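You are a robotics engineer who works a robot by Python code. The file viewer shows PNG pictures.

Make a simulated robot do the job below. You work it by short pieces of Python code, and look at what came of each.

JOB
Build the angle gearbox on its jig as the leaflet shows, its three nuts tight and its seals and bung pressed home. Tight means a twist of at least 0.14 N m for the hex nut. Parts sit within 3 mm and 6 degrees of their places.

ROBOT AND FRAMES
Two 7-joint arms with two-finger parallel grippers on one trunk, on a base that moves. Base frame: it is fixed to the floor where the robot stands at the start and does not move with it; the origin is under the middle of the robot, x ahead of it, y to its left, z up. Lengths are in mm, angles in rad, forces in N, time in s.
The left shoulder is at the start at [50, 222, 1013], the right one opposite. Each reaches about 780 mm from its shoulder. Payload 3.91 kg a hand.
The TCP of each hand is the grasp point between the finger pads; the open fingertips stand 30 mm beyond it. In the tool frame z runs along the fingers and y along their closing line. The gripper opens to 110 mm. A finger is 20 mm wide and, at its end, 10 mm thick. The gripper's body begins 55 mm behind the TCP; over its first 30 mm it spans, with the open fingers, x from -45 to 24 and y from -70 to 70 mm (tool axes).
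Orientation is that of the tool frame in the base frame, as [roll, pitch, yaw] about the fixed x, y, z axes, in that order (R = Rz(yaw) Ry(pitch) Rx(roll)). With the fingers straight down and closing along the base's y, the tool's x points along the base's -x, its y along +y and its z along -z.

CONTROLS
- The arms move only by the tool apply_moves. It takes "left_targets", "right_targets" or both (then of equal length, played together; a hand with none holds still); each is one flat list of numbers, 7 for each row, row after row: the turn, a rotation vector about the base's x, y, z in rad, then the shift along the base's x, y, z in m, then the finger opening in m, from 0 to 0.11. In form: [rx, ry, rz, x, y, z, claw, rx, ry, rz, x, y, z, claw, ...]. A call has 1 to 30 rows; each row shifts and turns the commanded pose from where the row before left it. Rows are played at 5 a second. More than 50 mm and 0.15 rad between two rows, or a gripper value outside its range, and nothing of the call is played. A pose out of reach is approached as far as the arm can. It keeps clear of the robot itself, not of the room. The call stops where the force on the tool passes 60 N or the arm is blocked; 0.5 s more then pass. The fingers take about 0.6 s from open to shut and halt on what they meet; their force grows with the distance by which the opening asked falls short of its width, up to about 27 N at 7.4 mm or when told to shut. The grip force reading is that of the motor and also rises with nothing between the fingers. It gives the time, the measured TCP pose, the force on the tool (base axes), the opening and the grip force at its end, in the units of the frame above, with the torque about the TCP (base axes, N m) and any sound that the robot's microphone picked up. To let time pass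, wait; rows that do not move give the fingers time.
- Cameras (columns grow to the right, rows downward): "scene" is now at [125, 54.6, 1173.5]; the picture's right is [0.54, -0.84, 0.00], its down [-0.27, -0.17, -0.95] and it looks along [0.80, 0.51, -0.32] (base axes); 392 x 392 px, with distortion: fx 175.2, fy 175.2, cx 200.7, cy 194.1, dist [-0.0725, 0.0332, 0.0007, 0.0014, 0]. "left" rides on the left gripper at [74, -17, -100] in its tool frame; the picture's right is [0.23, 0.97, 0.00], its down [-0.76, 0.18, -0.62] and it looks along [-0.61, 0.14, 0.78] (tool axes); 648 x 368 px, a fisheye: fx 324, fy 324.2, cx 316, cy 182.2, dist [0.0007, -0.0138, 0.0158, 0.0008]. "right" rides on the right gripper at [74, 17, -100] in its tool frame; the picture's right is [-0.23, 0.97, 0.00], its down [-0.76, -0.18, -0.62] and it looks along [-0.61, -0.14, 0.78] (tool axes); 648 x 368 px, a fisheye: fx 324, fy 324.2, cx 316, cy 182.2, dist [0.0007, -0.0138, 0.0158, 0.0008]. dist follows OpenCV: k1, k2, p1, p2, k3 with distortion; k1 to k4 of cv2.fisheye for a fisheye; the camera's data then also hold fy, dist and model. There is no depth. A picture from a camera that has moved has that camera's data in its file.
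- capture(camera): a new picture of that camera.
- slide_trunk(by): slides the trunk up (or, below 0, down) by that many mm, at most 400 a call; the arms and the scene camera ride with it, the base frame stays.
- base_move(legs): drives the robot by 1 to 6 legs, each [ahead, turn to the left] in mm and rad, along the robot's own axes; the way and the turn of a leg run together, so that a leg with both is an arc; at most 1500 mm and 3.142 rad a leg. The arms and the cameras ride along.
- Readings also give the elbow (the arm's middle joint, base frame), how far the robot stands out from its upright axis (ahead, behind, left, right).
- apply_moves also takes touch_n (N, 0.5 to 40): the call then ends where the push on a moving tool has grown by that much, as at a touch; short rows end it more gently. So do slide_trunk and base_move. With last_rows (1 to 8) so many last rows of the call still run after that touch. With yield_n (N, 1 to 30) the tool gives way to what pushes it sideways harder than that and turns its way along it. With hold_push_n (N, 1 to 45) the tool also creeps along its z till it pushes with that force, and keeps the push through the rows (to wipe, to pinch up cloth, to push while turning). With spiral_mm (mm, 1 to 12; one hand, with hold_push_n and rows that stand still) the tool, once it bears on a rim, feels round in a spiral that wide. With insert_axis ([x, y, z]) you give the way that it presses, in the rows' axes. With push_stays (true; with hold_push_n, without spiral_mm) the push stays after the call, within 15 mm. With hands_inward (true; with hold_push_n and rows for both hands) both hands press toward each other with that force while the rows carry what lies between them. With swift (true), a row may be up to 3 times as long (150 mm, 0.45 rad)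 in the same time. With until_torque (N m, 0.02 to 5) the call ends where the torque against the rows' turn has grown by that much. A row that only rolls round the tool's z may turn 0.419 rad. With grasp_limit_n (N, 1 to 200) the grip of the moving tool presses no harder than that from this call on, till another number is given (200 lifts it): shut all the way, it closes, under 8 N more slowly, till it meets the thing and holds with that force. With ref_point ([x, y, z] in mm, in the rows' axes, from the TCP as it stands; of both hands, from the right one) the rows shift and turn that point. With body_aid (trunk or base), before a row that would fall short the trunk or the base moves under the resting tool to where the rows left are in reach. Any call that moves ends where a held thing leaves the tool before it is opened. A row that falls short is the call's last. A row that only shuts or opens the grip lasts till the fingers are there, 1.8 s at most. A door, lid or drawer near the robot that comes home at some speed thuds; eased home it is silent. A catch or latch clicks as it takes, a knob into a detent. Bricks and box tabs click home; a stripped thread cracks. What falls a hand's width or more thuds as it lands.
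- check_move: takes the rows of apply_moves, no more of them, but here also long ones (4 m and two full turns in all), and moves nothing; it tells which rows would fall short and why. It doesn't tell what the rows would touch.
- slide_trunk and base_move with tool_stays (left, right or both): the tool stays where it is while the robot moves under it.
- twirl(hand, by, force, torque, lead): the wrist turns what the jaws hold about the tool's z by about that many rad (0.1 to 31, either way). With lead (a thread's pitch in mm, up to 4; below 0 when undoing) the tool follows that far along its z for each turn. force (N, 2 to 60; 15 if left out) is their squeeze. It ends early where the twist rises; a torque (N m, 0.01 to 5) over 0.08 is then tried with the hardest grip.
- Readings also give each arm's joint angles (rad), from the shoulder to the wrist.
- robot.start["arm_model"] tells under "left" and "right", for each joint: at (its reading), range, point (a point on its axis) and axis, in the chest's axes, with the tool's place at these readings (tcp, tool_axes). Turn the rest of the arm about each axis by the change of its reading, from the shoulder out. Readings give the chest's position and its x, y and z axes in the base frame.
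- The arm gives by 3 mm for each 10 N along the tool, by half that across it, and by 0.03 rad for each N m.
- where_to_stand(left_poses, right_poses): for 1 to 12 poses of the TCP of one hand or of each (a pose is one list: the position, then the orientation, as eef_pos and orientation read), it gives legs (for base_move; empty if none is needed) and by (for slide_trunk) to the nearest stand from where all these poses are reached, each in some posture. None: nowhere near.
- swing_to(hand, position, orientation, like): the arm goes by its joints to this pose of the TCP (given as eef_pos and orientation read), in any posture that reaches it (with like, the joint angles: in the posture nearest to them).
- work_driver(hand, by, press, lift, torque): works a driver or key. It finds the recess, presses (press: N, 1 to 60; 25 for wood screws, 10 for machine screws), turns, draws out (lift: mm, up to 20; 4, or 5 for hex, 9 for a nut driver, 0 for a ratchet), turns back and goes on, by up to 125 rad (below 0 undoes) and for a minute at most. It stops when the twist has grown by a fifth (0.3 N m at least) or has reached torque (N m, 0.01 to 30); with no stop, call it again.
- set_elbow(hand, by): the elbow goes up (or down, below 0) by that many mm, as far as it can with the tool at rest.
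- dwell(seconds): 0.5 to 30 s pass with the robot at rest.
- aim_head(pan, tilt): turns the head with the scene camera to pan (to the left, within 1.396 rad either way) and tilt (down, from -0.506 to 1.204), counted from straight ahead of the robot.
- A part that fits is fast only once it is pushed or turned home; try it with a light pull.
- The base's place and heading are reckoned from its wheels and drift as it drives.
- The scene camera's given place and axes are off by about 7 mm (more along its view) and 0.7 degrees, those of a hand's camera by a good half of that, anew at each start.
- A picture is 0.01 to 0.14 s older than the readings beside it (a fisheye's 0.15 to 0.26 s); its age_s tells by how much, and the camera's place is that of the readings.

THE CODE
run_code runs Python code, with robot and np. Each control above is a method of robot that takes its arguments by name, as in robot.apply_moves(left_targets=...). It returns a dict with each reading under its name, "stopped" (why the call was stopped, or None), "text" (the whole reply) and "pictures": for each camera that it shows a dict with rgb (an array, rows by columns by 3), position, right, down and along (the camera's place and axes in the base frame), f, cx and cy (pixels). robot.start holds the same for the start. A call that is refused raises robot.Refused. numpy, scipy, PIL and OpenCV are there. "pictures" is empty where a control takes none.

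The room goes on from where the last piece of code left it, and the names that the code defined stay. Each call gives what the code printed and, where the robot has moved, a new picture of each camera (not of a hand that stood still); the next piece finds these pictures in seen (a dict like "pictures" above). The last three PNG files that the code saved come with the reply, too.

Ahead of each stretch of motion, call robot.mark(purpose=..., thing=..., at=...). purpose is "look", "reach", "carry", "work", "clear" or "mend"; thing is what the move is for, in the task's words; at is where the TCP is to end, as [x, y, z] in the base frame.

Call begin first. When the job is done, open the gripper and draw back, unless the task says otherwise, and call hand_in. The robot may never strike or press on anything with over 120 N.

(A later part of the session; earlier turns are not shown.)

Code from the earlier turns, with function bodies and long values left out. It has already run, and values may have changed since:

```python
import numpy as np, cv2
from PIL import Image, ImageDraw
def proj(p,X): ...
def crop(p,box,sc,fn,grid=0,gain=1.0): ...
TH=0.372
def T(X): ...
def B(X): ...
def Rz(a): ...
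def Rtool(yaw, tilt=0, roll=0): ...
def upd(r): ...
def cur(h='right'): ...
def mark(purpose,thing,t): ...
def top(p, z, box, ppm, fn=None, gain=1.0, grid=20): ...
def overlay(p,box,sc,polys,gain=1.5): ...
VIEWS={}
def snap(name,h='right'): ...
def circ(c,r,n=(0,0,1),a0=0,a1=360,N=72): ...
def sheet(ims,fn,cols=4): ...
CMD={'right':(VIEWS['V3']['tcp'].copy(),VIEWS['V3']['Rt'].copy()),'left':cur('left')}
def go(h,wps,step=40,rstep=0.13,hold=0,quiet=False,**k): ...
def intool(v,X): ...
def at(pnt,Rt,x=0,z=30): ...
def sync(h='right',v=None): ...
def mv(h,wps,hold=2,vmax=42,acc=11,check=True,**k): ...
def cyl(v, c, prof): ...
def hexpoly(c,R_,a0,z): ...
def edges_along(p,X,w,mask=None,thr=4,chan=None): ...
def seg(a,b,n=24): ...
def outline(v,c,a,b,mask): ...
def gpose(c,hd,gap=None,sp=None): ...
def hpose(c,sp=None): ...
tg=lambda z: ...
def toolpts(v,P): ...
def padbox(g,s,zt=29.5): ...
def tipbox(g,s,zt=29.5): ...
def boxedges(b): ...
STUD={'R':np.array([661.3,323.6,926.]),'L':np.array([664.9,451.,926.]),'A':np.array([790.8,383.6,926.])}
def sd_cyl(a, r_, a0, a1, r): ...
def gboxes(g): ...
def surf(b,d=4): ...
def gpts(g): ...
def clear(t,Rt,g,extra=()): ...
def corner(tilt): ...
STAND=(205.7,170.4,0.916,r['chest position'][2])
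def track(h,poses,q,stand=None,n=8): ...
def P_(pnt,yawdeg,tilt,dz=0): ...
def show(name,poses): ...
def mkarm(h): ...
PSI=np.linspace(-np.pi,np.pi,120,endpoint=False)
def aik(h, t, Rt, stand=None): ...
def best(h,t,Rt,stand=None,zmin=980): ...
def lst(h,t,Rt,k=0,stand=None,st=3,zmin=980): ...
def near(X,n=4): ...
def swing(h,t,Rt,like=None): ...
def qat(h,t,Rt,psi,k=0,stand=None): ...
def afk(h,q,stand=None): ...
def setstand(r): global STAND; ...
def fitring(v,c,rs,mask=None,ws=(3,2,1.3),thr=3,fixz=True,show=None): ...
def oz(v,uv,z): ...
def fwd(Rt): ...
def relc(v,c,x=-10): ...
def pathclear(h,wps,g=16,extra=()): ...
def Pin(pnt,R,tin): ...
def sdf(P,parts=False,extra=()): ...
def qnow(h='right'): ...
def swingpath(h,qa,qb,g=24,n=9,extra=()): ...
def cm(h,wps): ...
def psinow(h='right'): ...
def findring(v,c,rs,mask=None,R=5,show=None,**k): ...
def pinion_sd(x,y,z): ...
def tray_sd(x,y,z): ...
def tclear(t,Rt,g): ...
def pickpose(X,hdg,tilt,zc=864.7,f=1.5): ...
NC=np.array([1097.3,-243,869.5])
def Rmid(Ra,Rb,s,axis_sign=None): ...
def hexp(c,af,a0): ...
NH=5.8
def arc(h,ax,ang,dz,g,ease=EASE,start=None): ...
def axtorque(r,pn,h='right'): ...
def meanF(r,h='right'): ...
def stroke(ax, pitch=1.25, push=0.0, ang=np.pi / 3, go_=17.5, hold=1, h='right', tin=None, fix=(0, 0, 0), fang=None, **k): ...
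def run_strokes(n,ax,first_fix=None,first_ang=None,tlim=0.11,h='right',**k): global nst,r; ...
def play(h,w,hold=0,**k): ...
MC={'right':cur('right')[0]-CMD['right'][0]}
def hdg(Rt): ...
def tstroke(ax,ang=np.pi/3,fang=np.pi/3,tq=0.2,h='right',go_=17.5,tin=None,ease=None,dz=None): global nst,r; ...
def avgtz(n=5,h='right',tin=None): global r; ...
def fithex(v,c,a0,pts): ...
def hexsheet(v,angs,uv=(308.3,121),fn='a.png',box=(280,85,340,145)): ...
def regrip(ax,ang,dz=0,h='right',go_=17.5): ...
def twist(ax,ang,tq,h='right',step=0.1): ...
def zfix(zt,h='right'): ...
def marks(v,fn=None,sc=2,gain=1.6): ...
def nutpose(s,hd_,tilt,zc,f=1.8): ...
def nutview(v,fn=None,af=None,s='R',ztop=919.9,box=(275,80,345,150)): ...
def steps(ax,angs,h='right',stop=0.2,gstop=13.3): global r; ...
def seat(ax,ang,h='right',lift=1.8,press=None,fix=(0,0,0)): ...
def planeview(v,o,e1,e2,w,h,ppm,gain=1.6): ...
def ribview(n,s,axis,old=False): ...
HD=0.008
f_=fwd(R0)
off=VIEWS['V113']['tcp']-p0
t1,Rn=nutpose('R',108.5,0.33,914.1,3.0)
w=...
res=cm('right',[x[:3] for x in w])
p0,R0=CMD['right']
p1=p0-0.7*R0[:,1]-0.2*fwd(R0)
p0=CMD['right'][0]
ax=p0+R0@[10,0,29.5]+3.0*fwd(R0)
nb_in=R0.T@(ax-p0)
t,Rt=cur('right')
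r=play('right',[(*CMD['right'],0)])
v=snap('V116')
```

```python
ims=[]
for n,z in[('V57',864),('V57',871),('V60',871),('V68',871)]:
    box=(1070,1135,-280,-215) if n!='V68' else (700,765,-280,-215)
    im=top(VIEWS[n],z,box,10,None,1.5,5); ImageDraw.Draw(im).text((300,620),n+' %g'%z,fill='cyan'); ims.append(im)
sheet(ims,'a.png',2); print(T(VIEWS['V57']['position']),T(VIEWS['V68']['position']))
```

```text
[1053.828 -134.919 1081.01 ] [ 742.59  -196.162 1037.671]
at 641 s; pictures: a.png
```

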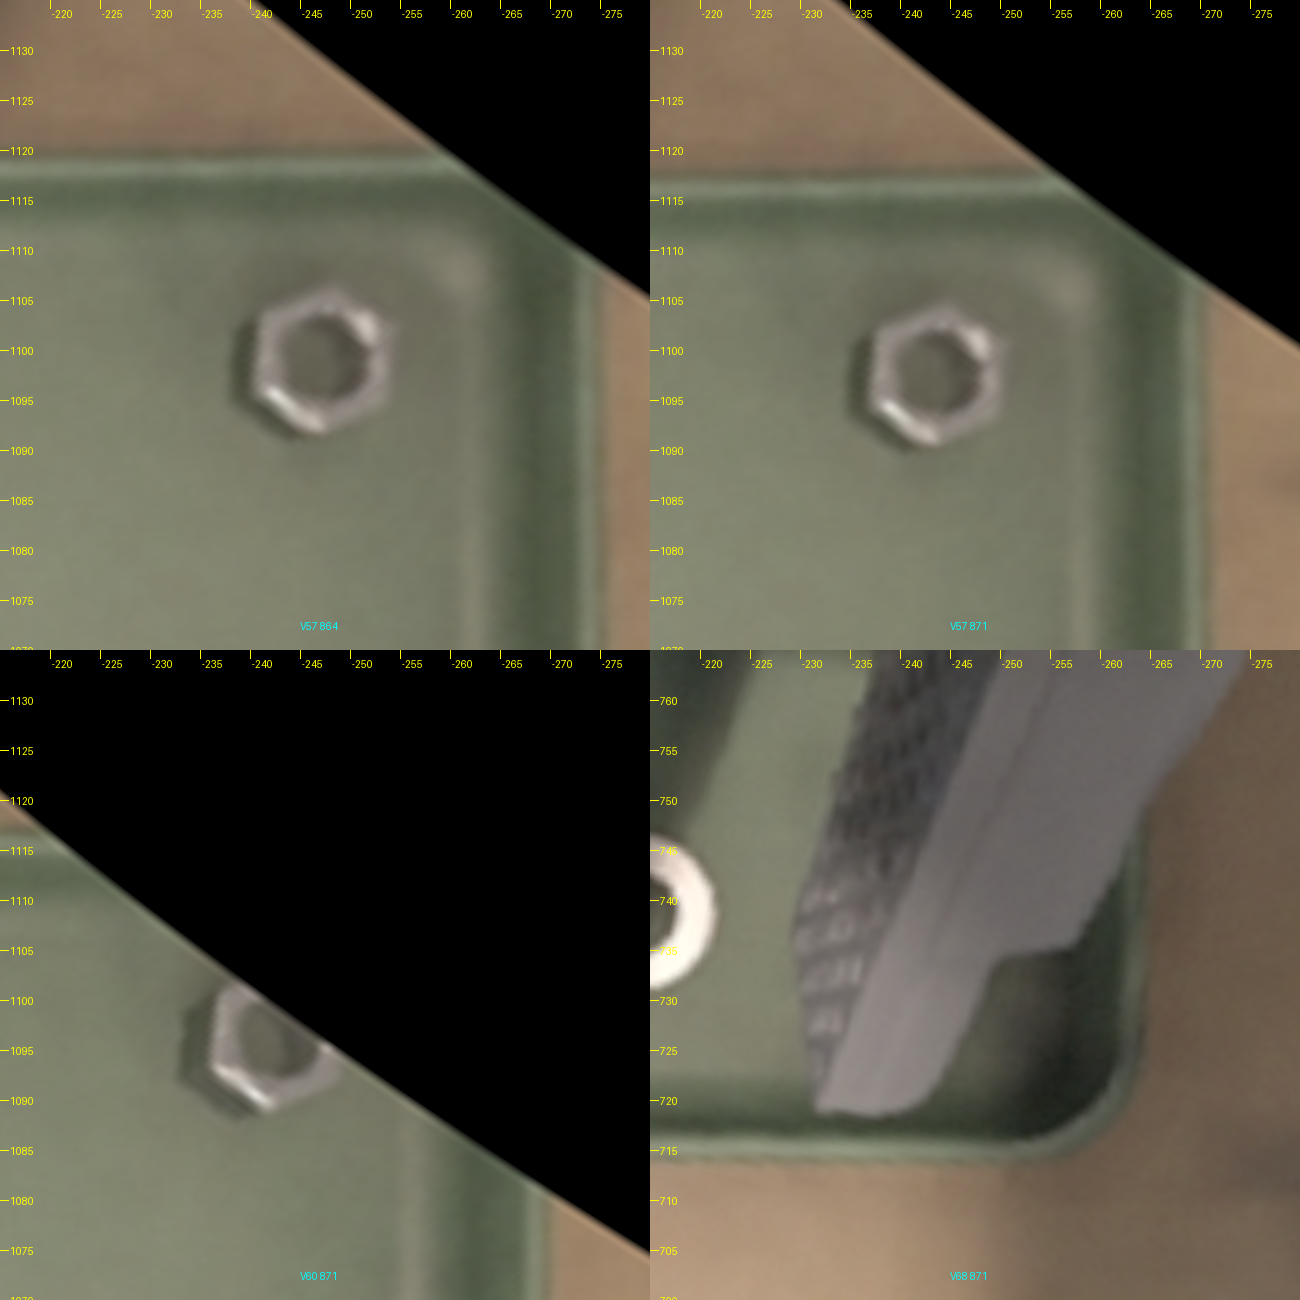

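```python
def summ(h,t,Rt,stand,ks=(0,2)):
    o=aik(h,t,Rt,stand)
    if o is None: return 'far'
    q,mg,E=o; W=t-190*Rt[:,2]; s=np.linspace(0,1,12)[:,None,None]; Fp=(E[None]*(1-s)+W*s); cl=sdf(Fp.reshape(-1,3)).reshape(12,-1).min(0)-45
    mg=np.where((E[:,2]>980)&(cl>10)&(PSI>-0.2),mg,-9); out=[]
    for k in ks:
        ok=mg[k]>0.05
        if ok.any(): i=mg[k].argmax(); out.append('b%d psi%.1f..%.1f m%.2f q4=%.1f'%(k,PSI[ok].min(),PSI[ok].max(),mg[k,i],q[k,i,3]))
    return ' | '.join(out) or 'none'
for bv,hd_,cz in[(171,0.916,1230),(171,1.53,1150),(171,1.53,1230),(260,1.53,1150),(260,1.53,1230),(340,1.53,1230),(300,1.2,1230)]:
    st_=(208,bv,hd_,cz); print(st_)
    for tilt in(-0.36,-0.5):
        print('   ',tilt,[summ('right',*nutpose('L',h_,tilt,915),st_) for h_ in(-60,-120)])
for st_ in[(197,-150,1.535,1100),(197,-200,1.535,1100),(197,-150,1.535,1150),(200,-130,1.35,1100)]:
    print(st_,[summ('right',*pickpose(NC,-6,t_),st_,(0,1,2,3)) for t_ in(-0.5,-0.6)])
```

```text
(208, 171, 0.916, 1230)
    -0.36 ['b0 psi0.7..1.9 m0.51 q4=1.3', 'b0 psi0.7..2.0 m0.49 q4=1.0']
    -0.5 ['b0 psi0.7..1.7 m0.41 q4=1.1', 'b0 psi0.7..1.8 m0.36 q4=0.8']
(208, 171, 1.53, 1150)
    -0.36 ['b0 psi1.5..1.6 m0.21 q4=2.0 | b2 psi0.4..1.5 m0.54 q4=2.0', 'b0 psi1.5..1.7 m0.24 q4=1.8 | b2 psi0.3..1.5 m0.59 q4=1.8']
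    -0.5 ['b0 psi1.3..1.5 m0.17 q4=1.9 | b2 psi0.4..1.4 m0.48 q4=1.9', 'b0 psi1.4..1.6 m0.21 q4=1.6 | b2 psi0.3..1.4 m0.53 q4=1.6']
(208, 171, 1.53, 1230)
    -0.36 ['b0 psi1.3..1.8 m0.41 q4=1.9 | b2 psi0.3..1.2 m0.43 q4=1.9', 'b0 psi1.3..1.9 m0.48 q4=1.7 | b2 psi0.2..1.3 m0.49 q4=1.7']
    -0.5 ['b0 psi1.2..1.6 m0.37 q4=1.8 | b2 psi0.3..1.0 m0.28 q4=1.8', 'b0 psi1.2..1.8 m0.44 q4=1.6 | b2 psi0.2..1.1 m0.30 q4=1.6']
(208, 260, 1.53, 1150)
    -0.36 ['b0 psi-0.2..0.0 m0.10 q4=2.3 | b2 psi0.4..1.6 m0.26 q4=2.3', 'b0 psi0.2..1.7 m0.13 q4=2.0 | b2 psi0.3..1.7 m0.46 q4=2.0']
    -0.5 ['b2 psi0.4..1.5 m0.30 q4=2.2', 'b0 psi0.2..0.2 m0.07 q4=1.9 | b2 psi0.2..1.6 m0.56 q4=1.9']
(208, 260, 1.53, 1230)
    -0.36 ['b0 psi1.5..1.8 m0.21 q4=2.2 | b2 psi0.2..1.6 m0.33 q4=2.2', 'b0 psi1.6..1.8 m0.22 q4=2.0 | b2 psi0.1..1.8 m0.53 q4=2.0']
    -0.5 ['b0 psi1.4..1.6 m0.24 q4=2.1 | b2 psi0.2..1.4 m0.38 q4=2.1', 'b0 psi1.5..1.7 m0.25 q4=1.9 | b2 psi0.1..1.5 m0.66 q4=1.9']
(208, 340, 1.53, 1230)
    -0.36 ['b0 psi-0.2..1.8 m0.14 q4=2.4 | b2 psi0.0..1.8 m0.14 q4=2.4', 'b0 psi-0.1..1.8 m0.28 q4=2.2 | b2 psi-0.1..1.8 m0.36 q4=2.2']
    -0.5 ['b0 psi0.4..1.6 m0.10 q4=2.3 | b2 psi0.1..1.6 m0.17 q4=2.3', 'b0 psi-0.1..1.7 m0.23 q4=2.0 | b2 psi-0.1..1.7 m0.47 q4=2.0']
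(208, 300, 1.2, 1230)
    -0.36 ['b0 psi1.2..1.8 m0.42 q4=2.1 | b2 psi0.5..1.1 m0.28 q4=2.1', 'b0 psi1.2..1.9 m0.49 q4=1.9 | b2 psi0.4..1.2 m0.33 q4=1.9']
    -0.5 ['b0 psi1.0..1.6 m0.37 q4=2.0 | b2 psi0.6..0.9 m0.18 q4=2.0', 'b0 psi1.1..1.8 m0.46 q4=1.8 | b2 psi0.4..1.0 m0.22 q4=1.8']
(197, -150, 1.535, 1100) ['far', 'b1 psi2.1..2.8 m0.32 q4=0.5 | b2 psi1.1..1.8 m0.07 q4=0.5 | b3 psi-0.2..2.8 m0.50 q4=0.5']
(197, -200, 1.535, 1100) ['b1 psi1.9..2.8 m0.26 q4=0.3 | b3 psi-0.2..2.8 m0.26 q4=0.3', 'b0 psi1.9..2.5 m0.16 q4=0.7 | b1 psi1.9..2.7 m0.36 q4=0.7 | b2 psi0.4..2.5 m0.27 q4=0.7 | b3 psi-0.2..2.7 m0.63 q4=0.7']
(197, -150, 1.535, 1150) ['far', 'b1 psi1.7..2.8 m0.37 q4=0.4 | b3 psi0.7..2.8 m0.37 q4=0.4']
(200, -130, 1.35, 1100) ['b1 psi-0.2..2.8 m0.35 q4=0.4 | b3 psi-0.2..2.6 m0.35 q4=0.4', 'b0 psi1.8..2.4 m0.16 q4=0.7 | b1 psi-0.2..2.8 m0.49 q4=0.7 | b2 psi0.6..2.4 m0.23 q4=0.7 | b3 psi-0.2..2.7 m0.66 q4=0.7']
at 641 s; pictures: none, as the robot has not moved
```

```python
s0=robot.start['pictures']['scene']
def floorov(v,sc=2):
    im=crop(v,(0,0,v['rgb'].shape[1],v['rgb'].shape[0]),sc,None,0,1.4); d=ImageDraw.Draw(im)
    for c in([200,-220,0],[200,-220,300]):
        P=circ(c,300,N=90); Bp=B(P); ok=((Bp-v['position'])@np.array(v['along']))/np.linalg.norm(Bp-v['position'],axis=1)>0.3
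        for x,y in (proj(v,Bp[ok])+.5)*sc if ok.any() else []: d.ellipse([x-2,y-2,x+2,y+2],fill='red' if c[2]==0 else 'yellow')
    return im
ims=[floorov(s0,2)]+[floorov(VIEWS[n],1.3) for n in('V22','V107','V68')]+[floorov(robot.start['pictures'][k],1.3) for k in('right','left')]
sheet(ims,'a.png',2)
```

```text
at 641 s; pictures: none, as the robot has not moved
```

View a.png

```text
The path a.png is not an absolute path, it should start with `/`. Maybe you meant /a.png?
```

```python
import os; print(os.getcwd(), Image.open('a.png').size)
Image.open('a.png').resize((1300,1800)).save('c.png')
```

```text
/workdir/runs/start0 (1684, 2352)
at 641 s; pictures: c.png
```

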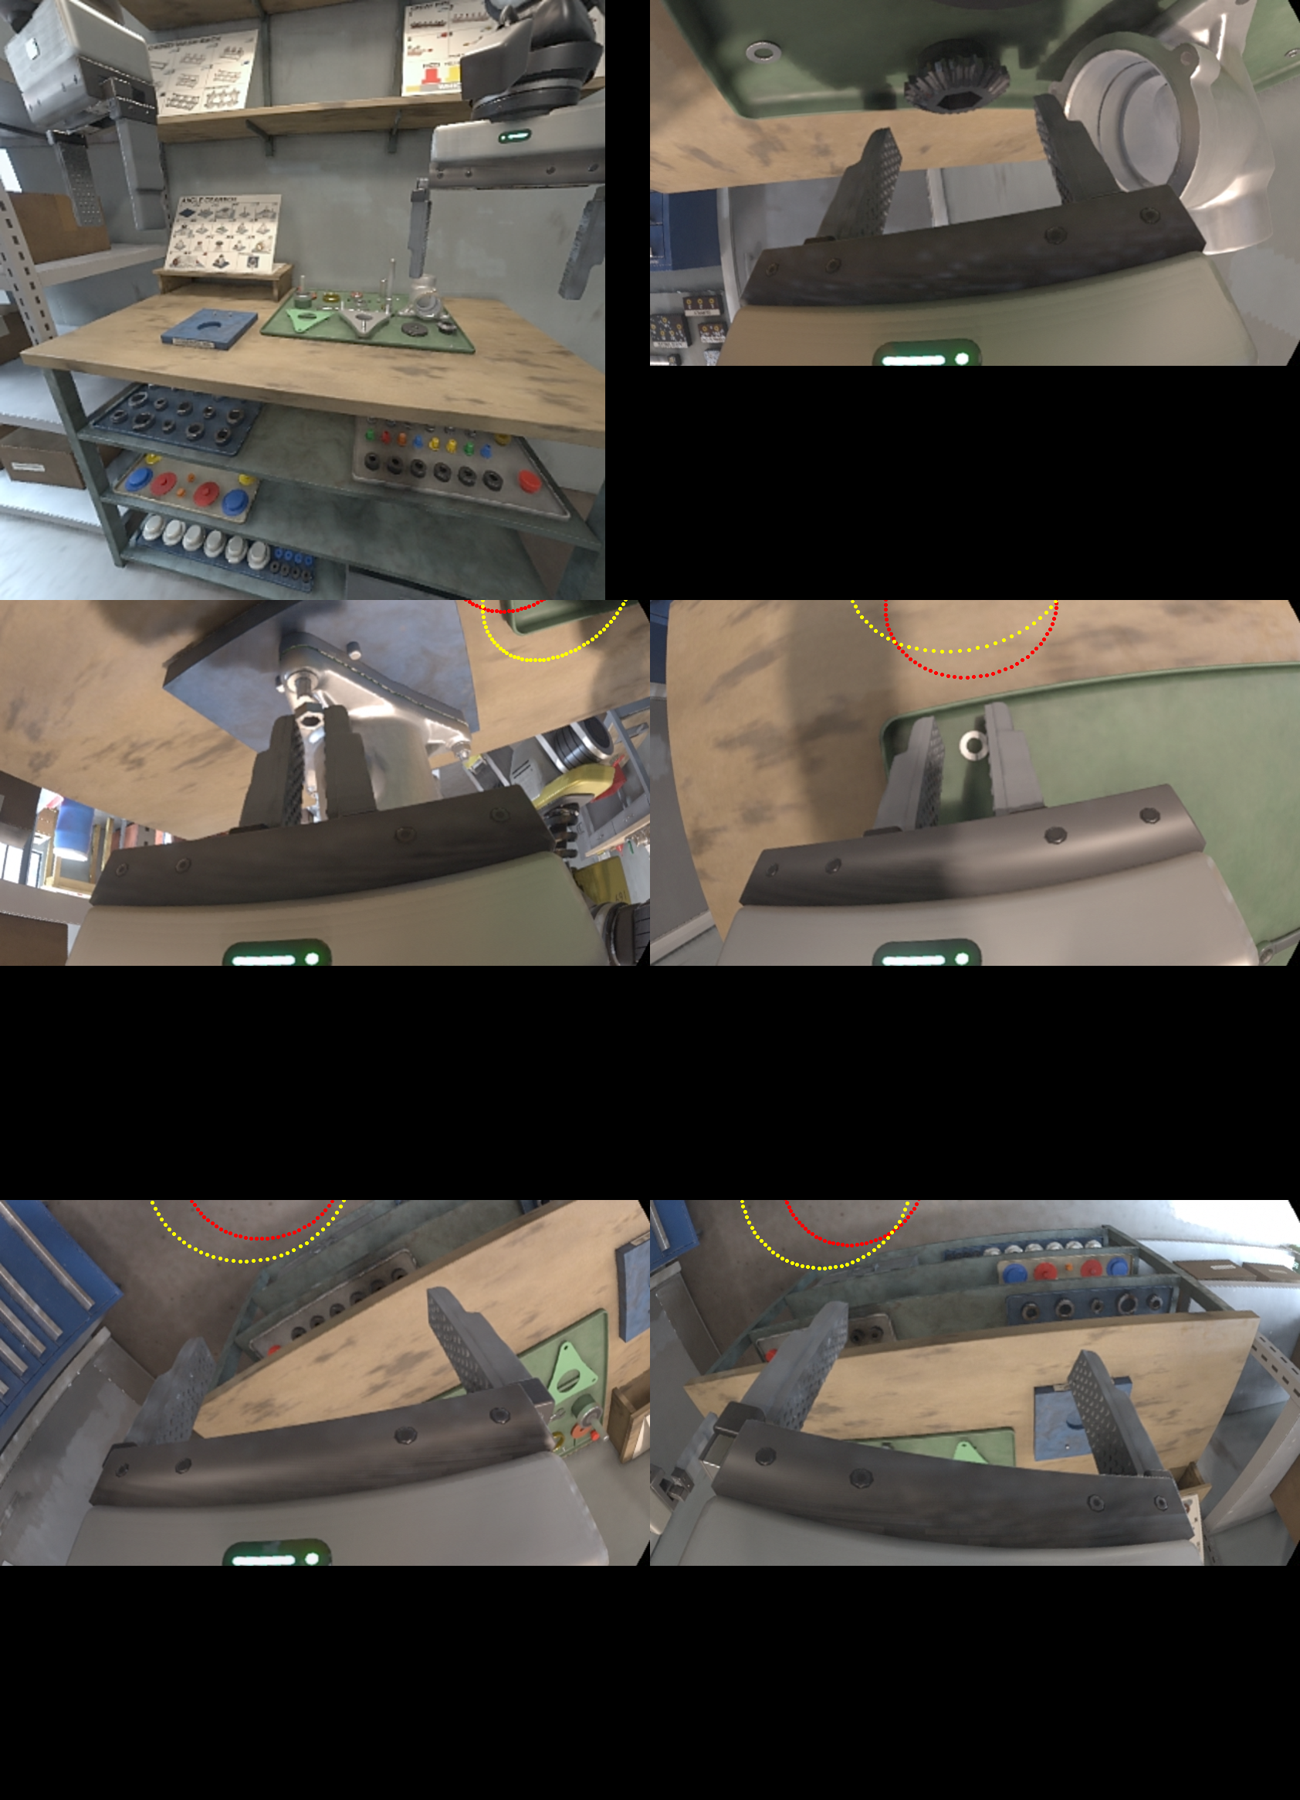

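```python
p0,R0=CMD['right']; f_=fwd(R0); off=VIEWS['V116']['tcp']-p0
Ru=Rtool(np.radians(80),0.1)
w=[(p0+[0,0,12]-2*f_,None,19),(p0+[0,0,45]-30*f_,None,19),(at([650,240,1085],Ru,0,30),Ru,19)]
pathclear('right',[(x[0]+off,x[1]) for x in w],19); res=cm('right',w); print(res)
if res=='ok':
    mark('clear','nut',w[-1][0]); r=go('right',[(None,None,19)],quiet=True); r=mv('right',w,hold=0,check=False)
    x,y,hd0=r['robot x, y, heading']; print(T([x,y,0]),hd0-TH)
    mark('reach','nut',pickpose(NC,-6,-0.6)[0])
    r=upd(robot.base_move(legs=[[0,float(1.545-(hd0-TH))],[-390,0]])); print(r['text'][-700:])
    x,y,hd0=r['robot x, y, heading']; print(T([x,y,0]),hd0-TH); sync('right'); print(setstand(r),CMD['right'][0],qnow(),psinow())
```

```text
clear [(3.9, 'rib', 'f2'), (6.8, 'lug', 'f1'), (38.7, 'port', 'f1')]
ok
[644.3] right pos [ 651.1  237.6 1120.1] z [ 0.023  0.104 -0.994] y [-0.984  0.177 -0.005] F [ 0.6 -0.  -0.4] Tq [-0.01  0.03  0.02] gap 18.9 grip 0.0 stop None
   q [1.421, 1.302, -0.801, 2.152, 1.857, -2.012, 0.426] elbow [ 696.  -22. 1156.] right joints allow a turn about the tool's z of: [2.618, -3.316]
   meas-cmd [1.6 0.5 5.2] [ 6. -6. -3.]
[206.063 169.386   0.   ] 0.916
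joint angles: [0.365, 2.525, 0.236, 1.663, 2.641, -1.983, 0.269]
left_elbow: [-90.7, -286.9, 1394.4]
right_eef_pos: [445.2, 282.1, 1120.4]
right_orientation: [-3.139, 0.101, -0.731]
right_wrist_force: [0.5, -1.1, 0.6]
right_wrist_torque: [0.01, -0.01, -0.01]
right_finger_gap: 18.9
right_grip_force: 0.1
right_joint angles: [1.415, 1.302, -0.801, 2.15, 1.857, -2.012, 0.421]
right_elbow: [691.8, 178.9, 1159.9]
trunk travel left (down, up): [-398.0, 84.0]
robot x, y, heading: [267.2, -127.0, 1.933]
stands out: [365.0, 293.0, 458.0, 574.0]
chest position: [266.2, -130.2, 1156.3]
chest axes: [[-0.3522, 0.9359, 0.0004], [-0.9359, -0.3522, 0.0], [0.0001, -0.0004, 1.0]]
head pan, tilt: [-0.852, 0.55]
[ 202.762 -215.435    0.   ] 1.561
(np.float64(200.66750614562943), np.float64(-218.05281923720628), np.float64(1.558725731535986), np.float64(1156.3)) [ 517.287  100.984 1120.4  ] [ 1.415  1.302 -0.801  2.15   1.857 -2.012  0.421] (np.int64(0), np.float64(1.94))
at 649 s; pictures: scene, right, left
```

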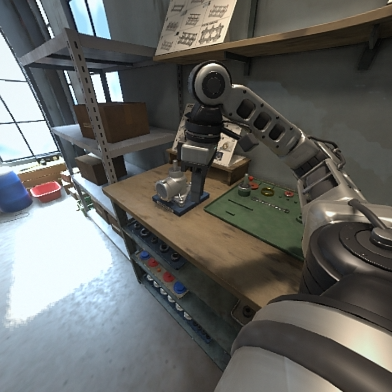

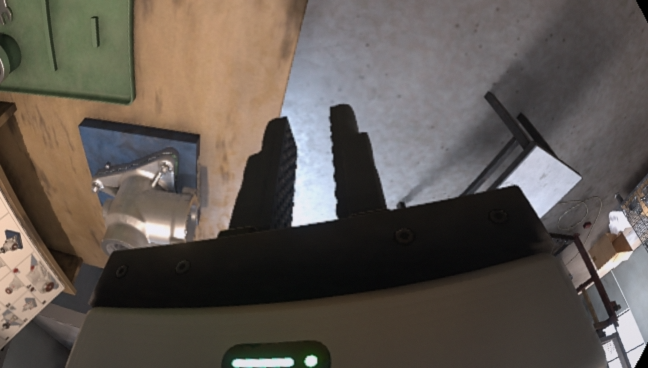

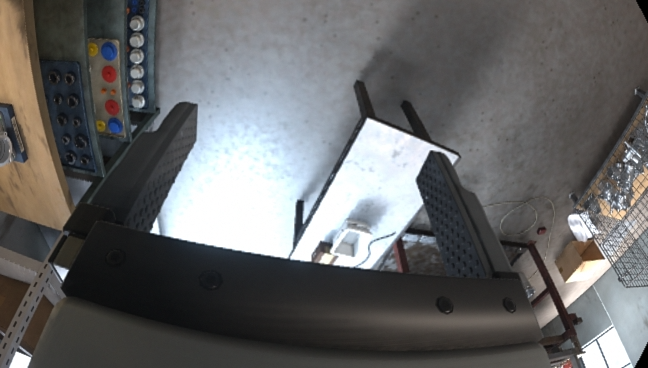

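```python
v=snap('V117'); marks(v).save('a.png')
for tilt in(-0.55,-0.6,-0.65):
    PN=pickpose(NC,-6,tilt); R0=CMD['right'][1]
    w=[(at([760,-20,1030],Rmid(R0,PN[1],0.35),0,30),Rmid(R0,PN[1],0.35),18),(at([980,-190,970],Rmid(R0,PN[1],0.8),0,30),Rmid(R0,PN[1],0.8),18),(PN[0]+[-10,0,50],PN[1],18),(PN[0]+[0,0,-1],PN[1],18)]
    print(tilt,cm('right',w)); print(summ('right',*PN,STAND,(0,1,2,3)))
lst('right',*pickpose(NC,-6,-0.6),k=2,st=3); lst('right',*pickpose(NC,-6,-0.6),k=0,st=3)
```

```text
-0.55 ok
b0 psi1.6..2.4 m0.16 q4=0.5 | b1 psi1.6..2.7 m0.44 q4=0.5 | b2 psi0.5..2.4 m0.18 q4=0.5 | b3 psi0.5..2.7 m0.44 q4=0.5
-0.6 ok
b0 psi1.7..2.6 m0.22 q4=0.6 | b1 psi1.7..2.7 m0.43 q4=0.6 | b2 psi0.3..2.6 m0.31 q4=0.6 | b3 psi-0.2..2.7 m0.55 q4=0.6
-0.65 ok
b0 psi1.7..2.6 m0.26 q4=0.7 | b1 psi1.7..2.7 m0.40 q4=0.7 | b2 psi0.2..2.6 m0.43 q4=0.7 | b3 psi-0.2..2.7 m0.57 q4=0.7
  -0.63 m=0.21 [-0.92, 1.67, -1.26, 0.62, -2.23, -0.56, 2.79] [722.0, -162.0, 1158.0]
  -0.47 m=0.15 [-0.45, 1.67, -1.59, 0.62, -2.44, -0.52, 2.85] [722.0, -171.0, 1164.0]
  -0.31 m=0.07 [0.02, 1.67, -1.91, 0.62, -2.66, -0.5, 2.94] [721.0, -181.0, 1168.0]
  0.31 m=0.06 [1.06, 1.78, -2.33, 0.62, 2.67, -0.5, -2.95] [717.0, -224.0, 1168.0]
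  0.47 m=0.14 [1.21, 1.82, -2.33, 0.62, 2.45, -0.52, -2.86] [715.0, -234.0, 1164.0]
  0.63 m=0.20 [1.35, 1.85, -2.31, 0.62, 2.24, -0.56, -2.8] [713.0, -243.0, 1158.0]
  0.79 m=0.25 [1.47, 1.88, -2.27, 0.62, 2.05, -0.6, -2.75] [711.0, -251.0, 1151.0]
  0.94 m=0.28 [1.58, 1.91, -2.23, 0.62, 1.87, -0.64, -2.72] [708.0, -258.0, 1143.0]
  1.10 m=0.30 [1.69, 1.94, -2.18, 0.62, 1.71, -0.69, -2.7] [706.0, -264.0, 1134.0]
  1.26 m=0.31 [1.79, 1.96, -2.13, 0.62, 1.56, -0.74, -2.7] [704.0, -267.0, 1124.0]
  1.41 m=0.30 [1.9, 1.99, -2.08, 0.62, 1.41, -0.79, -2.7] [702.0, -270.0, 1114.0]
  1.57 m=0.29 [2.0, 2.01, -2.02, 0.62, 1.27, -0.83, -2.72] [699.0, -270.0, 1103.0]
  1.73 m=0.26 [2.1, 2.03, -1.96, 0.62, 1.14, -0.88, -2.74] [698.0, -269.0, 1092.0]
  1.88 m=0.23 [2.19, 2.04, -1.89, 0.62, 1.01, -0.92, -2.77] [696.0, -267.0, 1082.0]
  2.04 m=0.20 [2.29, 2.06, -1.83, 0.62, 0.88, -0.96, -2.8] [695.0, -262.0, 1072.0]
  2.20 m=0.16 [2.39, 2.07, -1.77, 0.62, 0.75, -0.99, -2.84] [693.0, -256.0, 1063.0]
  2.36 m=0.11 [2.48, 2.08, -1.7, 0.62, 0.63, -1.03, -2.89] [693.0, -249.0, 1055.0]
  2.51 m=0.07 [2.58, 2.08, -1.63, 0.62, 0.5, -1.05, -2.93] [692.0, -241.0, 1048.0]
  -2.51 m=0.07 [0.21, 1.14, 2.02, 0.62, -0.5, -1.05, 2.93] [701.0, -160.0, 1048.0]
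  -2.36 m=0.12 [0.31, 1.16, 2.08, 0.62, -0.62, -1.03, 2.88] [703.0, -151.0, 1055.0]
  -2.20 m=0.16 [0.42, 1.18, 2.14, 0.62, -0.75, -1.0, 2.84] [705.0, -145.0, 1063.0]
  -2.04 m=0.20 [0.52, 1.21, 2.19, 0.62, -0.88, -0.96, 2.8] [708.0, -139.0, 1072.0]
  -1.88 m=0.24 [0.63, 1.24, 2.24, 0.62, -1.01, -0.92, 2.76] [710.0, -135.0, 1082.0]
  -1.73 m=0.27 [0.75, 1.26, 2.28, 0.62, -1.14, -0.88, 2.73] [712.0, -133.0, 1092.0]
  -1.57 m=0.26 [0.87, 1.3, 2.31, 0.62, -1.27, -0.83, 2.71] [714.0, -132.0, 1103.0]
  -1.41 m=0.24 [1.0, 1.33, 2.33, 0.62, -1.41, -0.79, 2.69] [716.0, -133.0, 1114.0]
  -1.26 m=0.23 [1.15, 1.36, 2.33, 0.62, -1.55, -0.74, 2.69] [718.0, -136.0, 1124.0]
  -1.10 m=0.26 [1.33, 1.39, 2.31, 0.62, -1.71, -0.69, 2.69] [719.0, -140.0, 1134.0]
  -0.94 m=0.29 [1.55, 1.42, 2.24, 0.62, -1.87, -0.64, 2.71] [720.0, -146.0, 1143.0]
  -0.79 m=0.26 [1.84, 1.45, 2.11, 0.62, -2.05, -0.6, 2.74] [721.0, -153.0, 1151.0]
  -0.63 m=0.21 [2.22, 1.47, 1.88, 0.62, -2.23, -0.56, 2.79] [722.0, -162.0, 1158.0]
  -0.47 m=0.15 [2.7, 1.48, 1.55, 0.62, -2.44, -0.52, 2.85] [722.0, -171.0, 1164.0]
  1.73 m=0.11 [-1.05, 1.11, 1.19, 0.62, 1.14, -0.88, -2.74] [698.0, -269.0, 1092.0]
  1.88 m=0.20 [-0.95, 1.1, 1.25, 0.62, 1.01, -0.92, -2.77] [696.0, -267.0, 1082.0]
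  2.04 m=0.20 [-0.85, 1.08, 1.31, 0.62, 0.88, -0.96, -2.8] [695.0, -262.0, 1072.0]
  2.20 m=0.16 [-0.75, 1.07, 1.38, 0.62, 0.75, -0.99, -2.84] [693.0, -256.0, 1063.0]
  2.36 m=0.11 [-0.66, 1.07, 1.44, 0.62, 0.63, -1.03, -2.89] [693.0, -249.0, 1055.0]
  2.51 m=0.07 [-0.56, 1.06, 1.51, 0.62, 0.5, -1.05, -2.93] [692.0, -241.0, 1048.0]
at 649 s; pictures: scene, a.png
```

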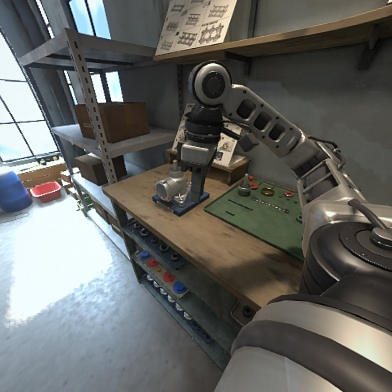

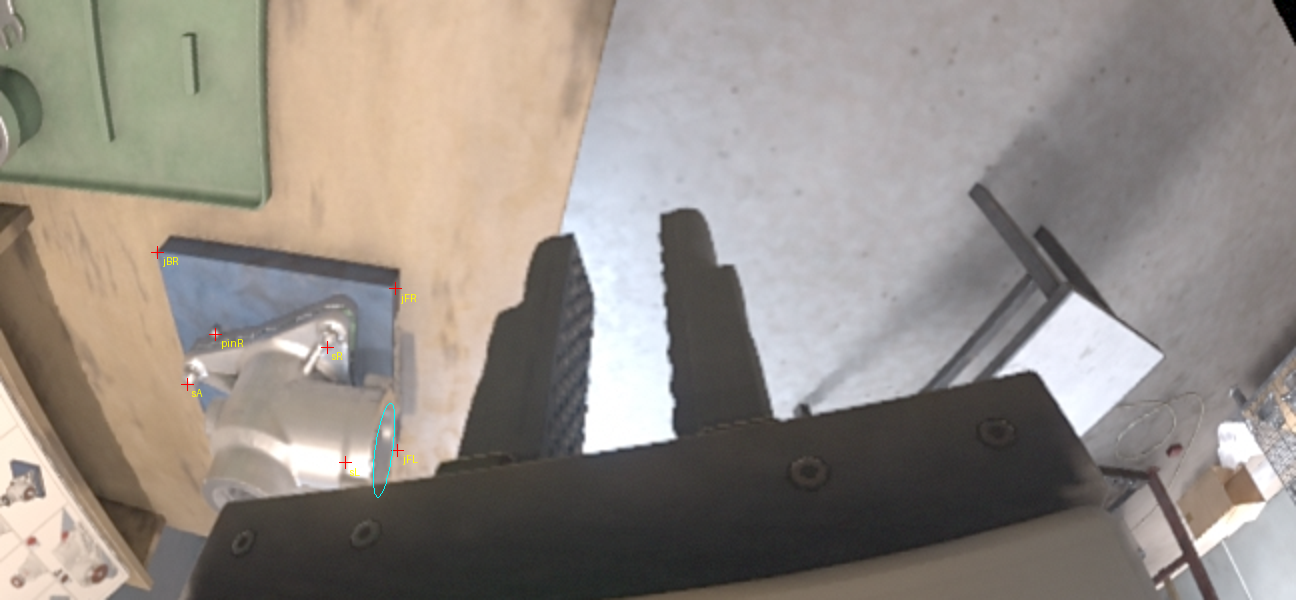

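```python
PN=pickpose(NC,-6,-0.56); R0=CMD['right'][1]
w=[(at([760,-20,1030],Rmid(R0,PN[1],0.35),0,30),Rmid(R0,PN[1],0.35),18),(at([980,-190,970],Rmid(R0,PN[1],0.8),0,30),Rmid(R0,PN[1],0.8),18),(PN[0]+[-10,0,50],PN[1],18),(PN[0]+[0,0,22],PN[1],18,12)]
r=mv('right',w,hold=3)
v=snap('V118'); a=top(v,869.8,(1075,1125,-275,-225),13,None,1.5,5); a.save('a.png'); print(v['tcp']+v['Rt']@[-10,0,29.5])
```

```text
[653.6] right pos [1087.9 -241.2  915.2] z [ 0.527 -0.056 -0.848] y [-0.107 -0.994 -0.001] F [-0.8  0.9 -0.3] Tq [-0.02 -0.01  0.02] gap 18.9 grip 0.1 stop None
   q [1.794, 1.941, -2.019, 0.559, 1.532, -0.846, -2.761] elbow [ 707. -262. 1127.] right_mean force: [0.26, -0.04, 0.03] | right joints allow a turn about the tool's z of: [5.76, -0.175]
   meas-cmd [-0.7  0.9 -1.8] [ 1.  1. -2.]
[1095.491 -241.306  884.555]
at 654 s; pictures: scene, right, a.png
```

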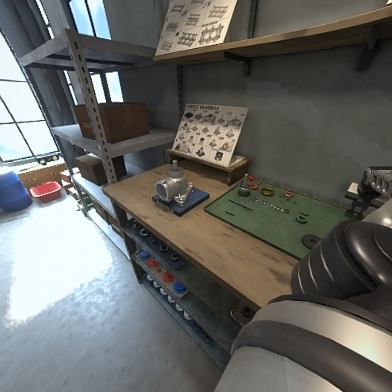

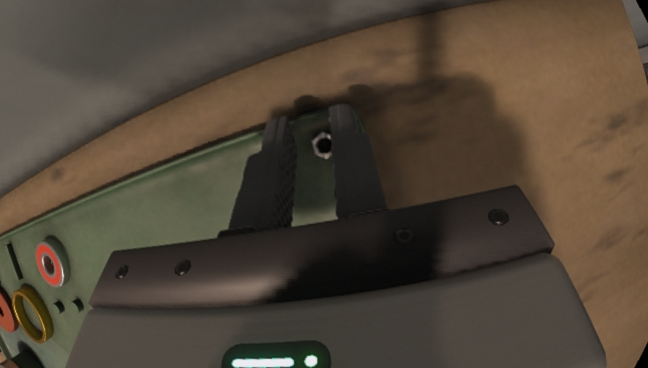

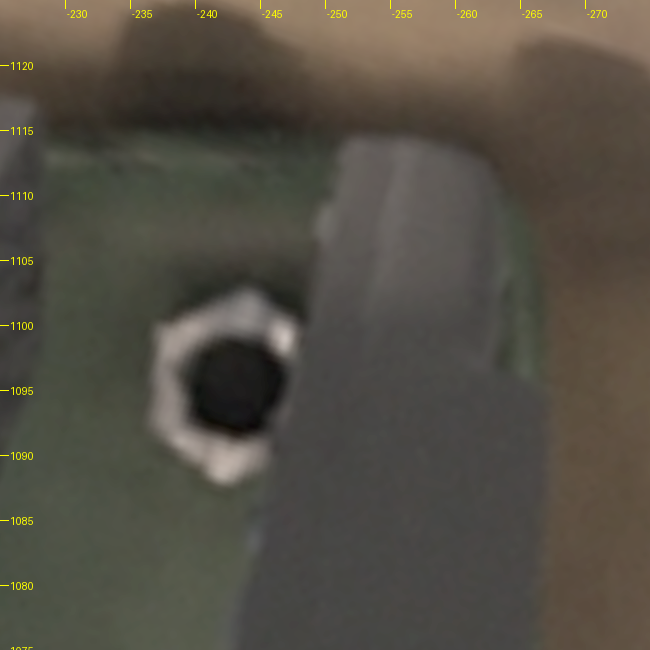

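```python
NC2=np.array([1095.3,-243.1,869.8]); v=VIEWS['V118']; p0,R0=CMD['right']; cr=v['tcp']+v['Rt']@[-10,0,29.5]
dd=np.r_[NC2[:2],864.9]-1.8*fwd(R0)+[0,0.7,0]-cr
r=mv('right',[(p0+dd*[1,1,0]+[0,0,-11],None,16)],hold=0,vmax=8,acc=4)
r=go('right',[(p0+dd,None,16)],step=3,touch_n=3,hold=1)
r=go('right',[(None,None,0)],hold=1)
v=snap('V119'); cr=v['tcp']+v['Rt']@[-10,0,29.5]; print(cr)
overlay(v,(290,115,345,170),12,[(proj(v,B(hexp(NC2,13,-6))),'red'),(proj(v,B(circ(NC2,4))),'red')],1.8).save('a.png')
```

```text
[654.5] right pos [1086.2 -242.4  904.5] z [ 0.527 -0.057 -0.848] y [-0.109 -0.994 -0.001] F [0.1 0.7 0.1] Tq [ 0.    0.   -0.01] gap 15.8 grip 0.0 stop None
   q [1.836, 1.944, -2.073, 0.557, 1.534, -0.826, -2.758] elbow [ 705. -263. 1124.] right joints allow a turn about the tool's z of: [5.76, -0.175]
   meas-cmd [-0.5  0.6 -1.5] [ 1.  1. -4.]
[656.0] right pos [1086.7 -241.9  897.2] z [ 0.527 -0.056 -0.848] y [-0.107 -0.994 -0.001] F [-0.1  0.6 -0.2] Tq [ 0.02 -0.02 -0.02] gap 15.9 grip 0.0 stop stopped in row 4 (right hand): the force on the tool changed by as much as was asked; the commanded pose now lies on the row's line, as far along as the tool got
   q [1.874, 1.943, -2.114, 0.545, 1.538, -0.813, -2.765] elbow [ 708. -261. 1122.] right joints allow a turn about the tool's z of: [5.76, -0.175] | stopped in row 4 (right hand): the force on the tool changed by as much as was asked; the commanded pose now lies on the row's line, as far along as the tool got
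   meas-cmd [0. 0. 0.] [0. 0. 0.]
[656.8] right pos [1086.7 -241.8  897.2] z [ 0.527 -0.056 -0.848] y [-0.107 -0.994 -0.001] F [-1.4  0.   0.7] Tq [ 0.01 -0.01  0.  ] gap 12.3 grip 27.2 stop None
   q [1.873, 1.943, -2.114, 0.545, 1.538, -0.813, -2.763] elbow [ 708. -261. 1122.] right_mean force: [-0.06, -0.04, 0.02] | right joints allow a turn about the tool's z of: [5.76, -0.175]
   meas-cmd [0.  0.1 0. ] [0. 0. 0.]
[1093.337 -242.43   866.501]
at 657 s; pictures: scene, right, a.png
```

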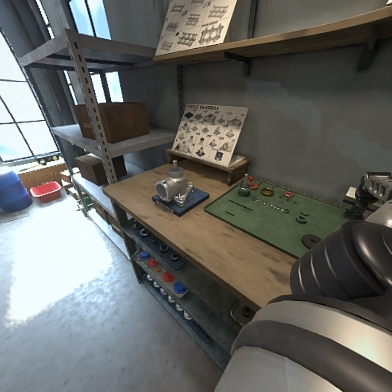

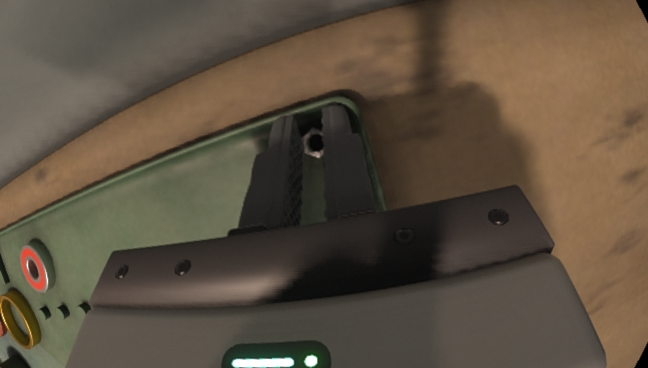

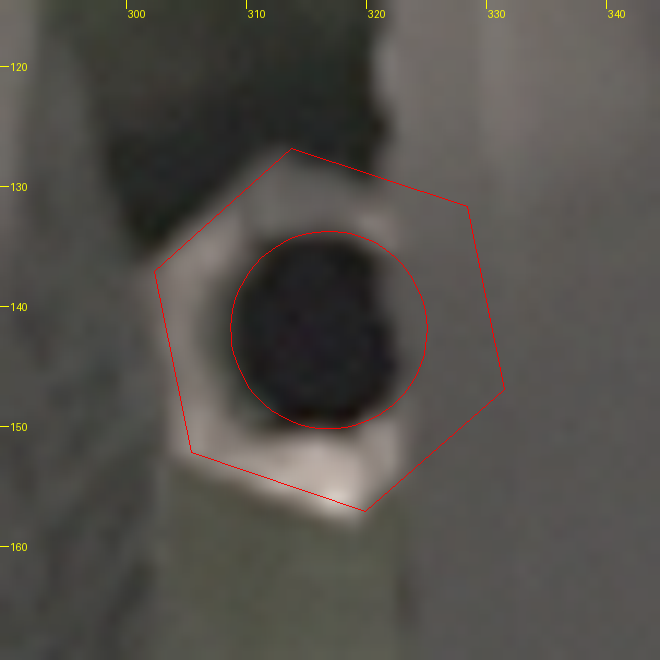

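```python
v=VIEWS['V119']; nt=oz(v,(316.1,142.0),869.8); nb_in=intool(v,nt-[0,0,NH]); print(nb_in); Rpick=v['Rt']
p0,R0=CMD['right']; su,sv,shd,cz=STAND
S1=np.array([206,170,0.]); Sn=np.array([su,sv,0]); dturn=shd-0.916
tgt=Sn+Rz(dturn)@(np.array([635,455,1025])-S1)
RL=Rz(np.radians(-75+6))@Rpick; Rc=Rz(dturn)@RL; print(tgt,hdg(Rc))
w=[(p0+[-2,1,15],None,0,8),(p0+[-25,10,60],None,0),(Pin([800,-60,1000],Rmid(R0,Rc,0.4),nb_in),Rmid(R0,Rc,0.4),0),(Pin([560,180,1020],Rmid(R0,Rc,0.8),nb_in),Rmid(R0,Rc,0.8),0),(Pin(tgt,Rc,nb_in),Rc,0)]
print(cm('right',[x[:3] for x in w])); print(best('right',*w[-1][:2]))
for cz_ in(1155,1230):
    print([summ('right',*nutpose('L',h_,t_,915),(206,170,0.916,cz_)) for t_ in(-0.56,-0.42) for h_ in(-60,-120)])
```

```text
[-9.548  0.087 32.733]
[ 373.244  267.214 1025.   ] -38.238806615393706
(27, 'right hand would fall short: row 24, 25, 26, 27 (row 24: joint 1, 2, 6 at its end (1 is at the shoulder); short by 11.0 mm and 0.0 rad; another postur')

      br0 n=9 psi 0.6..1.0 m=0.18 q=[2.07, 0.07, -2.39, 1.04, 2.27, -1.81, -0.3] E=[435.0, 97.0, 1287.0]
      br1 n=9 psi 0.6..1.0 m=0.16 q=[2.07, 0.07, -2.39, 1.04, -0.87, 1.81, 2.85] E=[435.0, 97.0, 1287.0]
['b0 psi0.6..1.4 m0.33 q4=1.2', 'b0 psi0.7..1.4 m0.22 q4=0.7', 'b0 psi0.6..1.6 m0.41 q4=1.3', 'b0 psi0.7..1.7 m0.37 q4=1.0']
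['b0 psi0.7..1.7 m0.38 q4=1.1', 'b0 psi0.7..1.7 m0.28 q4=0.6', 'b0 psi0.7..1.9 m0.46 q4=1.2', 'b0 psi0.7..1.9 m0.43 q4=0.9']
at 657 s; pictures: scene
```

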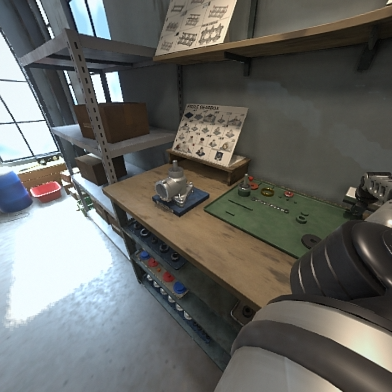

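```python
mark('carry','nut',nutpose('L',-62,-0.56,921)[0])
r=mv('right',[(p0+[-2,1,10],None,0,6),(p0+[-8,4,22],None,0)],hold=0)
r=upd(robot.slide_trunk(by=72)); print(r['chest position'],r['stopped']); sync('right'); setstand(r); print(psinow(),qnow())
p0,R0=CMD['right']
for zs in[(965,985),(950,950),(990,1030)]:
    tg=tgt.copy(); tg[2]=1085
    w=[(Pin([800,-60,zs[0]],Rmid(R0,Rc,0.35),nb_in),Rmid(R0,Rc,0.35),0),(Pin([570,170,zs[1]],Rmid(R0,Rc,0.75),nb_in),Rmid(R0,Rc,0.75),0),(Pin(tg,Rc,nb_in),Rc,0)]
    print(zs,cm('right',w))
```

```text
[657.9] right pos [1077.2 -237.7  919.1] z [ 0.527 -0.057 -0.848] y [-0.107 -0.994 -0.001] F [ 0.9 -0.   1.1] Tq [-0.01  0.02 -0.01] gap 12.3 grip 26.8 stop None
   q [1.695, 2.0, -1.944, 0.71, 1.478, -0.852, -2.653] elbow [ 701. -280. 1137.] right joints allow a turn about the tool's z of: [5.76, -0.349]
   meas-cmd [-1.5  0.2 -0.1] [-1.  0. -1.]
[266.9, -130.8, 1228.2] None
(np.int64(2), np.float64(1.36)) [ 1.695  1.997 -1.946  0.703  1.489 -0.85  -2.658]
(965, 985) ok
(950, 950) ok
(990, 1030) ok
at 659 s; pictures: scene, right, left
```

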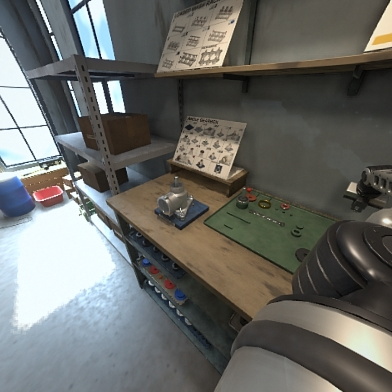

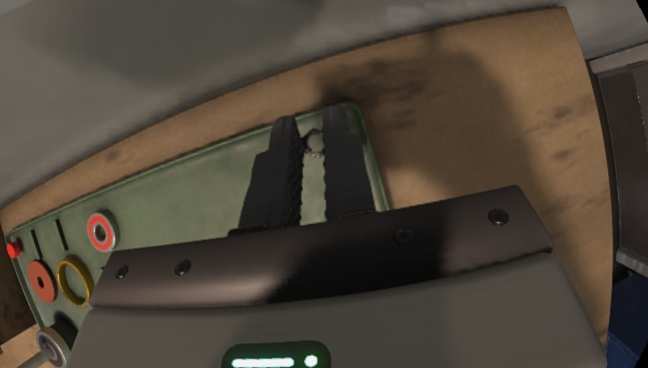

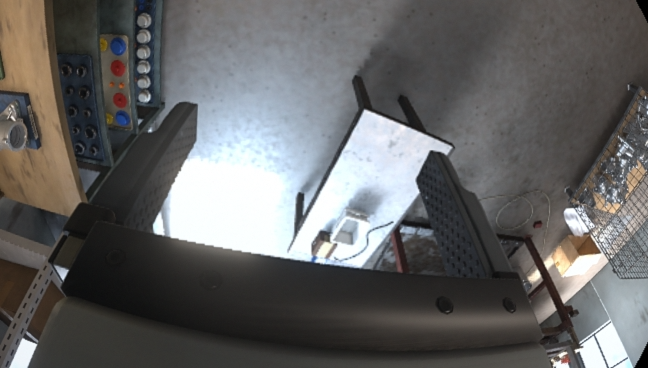

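```python
tg=tgt.copy(); tg[2]=1060
w=[(Pin([800,-60,965],Rmid(R0,Rc,0.35),nb_in),Rmid(R0,Rc,0.35),0),(Pin([570,170,985],Rmid(R0,Rc,0.75),nb_in),Rmid(R0,Rc,0.75),0),(Pin(tg,Rc,nb_in),Rc,0)]
r=mv('right',w,hold=0); print(psinow())
x,y,hd0=r['robot x, y, heading']; b=T([x,y,0])
r=upd(robot.base_move(legs=[[float(170-b[1]),0],[0,float(0.916-(hd0-TH))]])); print(r['stopped'],r.get('sound'))
x,y,hd0=r['robot x, y, heading']; print(T([x,y,0]),hd0-TH); sync('right'); print(setstand(r),CMD['right'][0],qnow(),psinow(),r['right_finger_gap'])
v=snap('V120'); marks(v).save('a.png')
```

```text
[664.6] right pos [ 365.5  269.9 1092.9] z [ 0.421 -0.326 -0.847] y [-0.617 -0.787 -0.004] F [ 0.4 -0.1 -0.3] Tq [ 0.02 -0.01  0.  ] gap 12.3 grip 27.1 stop None
   q [1.864, 0.19, -2.058, 1.073, 1.948, -1.906, -0.162] elbow [ 468.  114. 1307.] right joints allow a turn about the tool's z of: [3.316, -2.793]
   meas-cmd [-0.5 -3.1  0.1] [ 1. -3.  4.]
(np.int64(0), np.float64(1.05))
None None
[204.62  166.514   0.   ] 0.9009999999999999
(np.float64(205.7378891207377), np.float64(166.07787625130283), np.float64(0.9054143579814732), np.float64(1230.8)) [ 635.614  454.88  1092.6  ] [ 1.862  0.188 -2.056  1.066  1.948 -1.909 -0.159] (np.int64(0), np.float64(1.05)) 12.3
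at 669 s; pictures: scene, right, left, a.png
```

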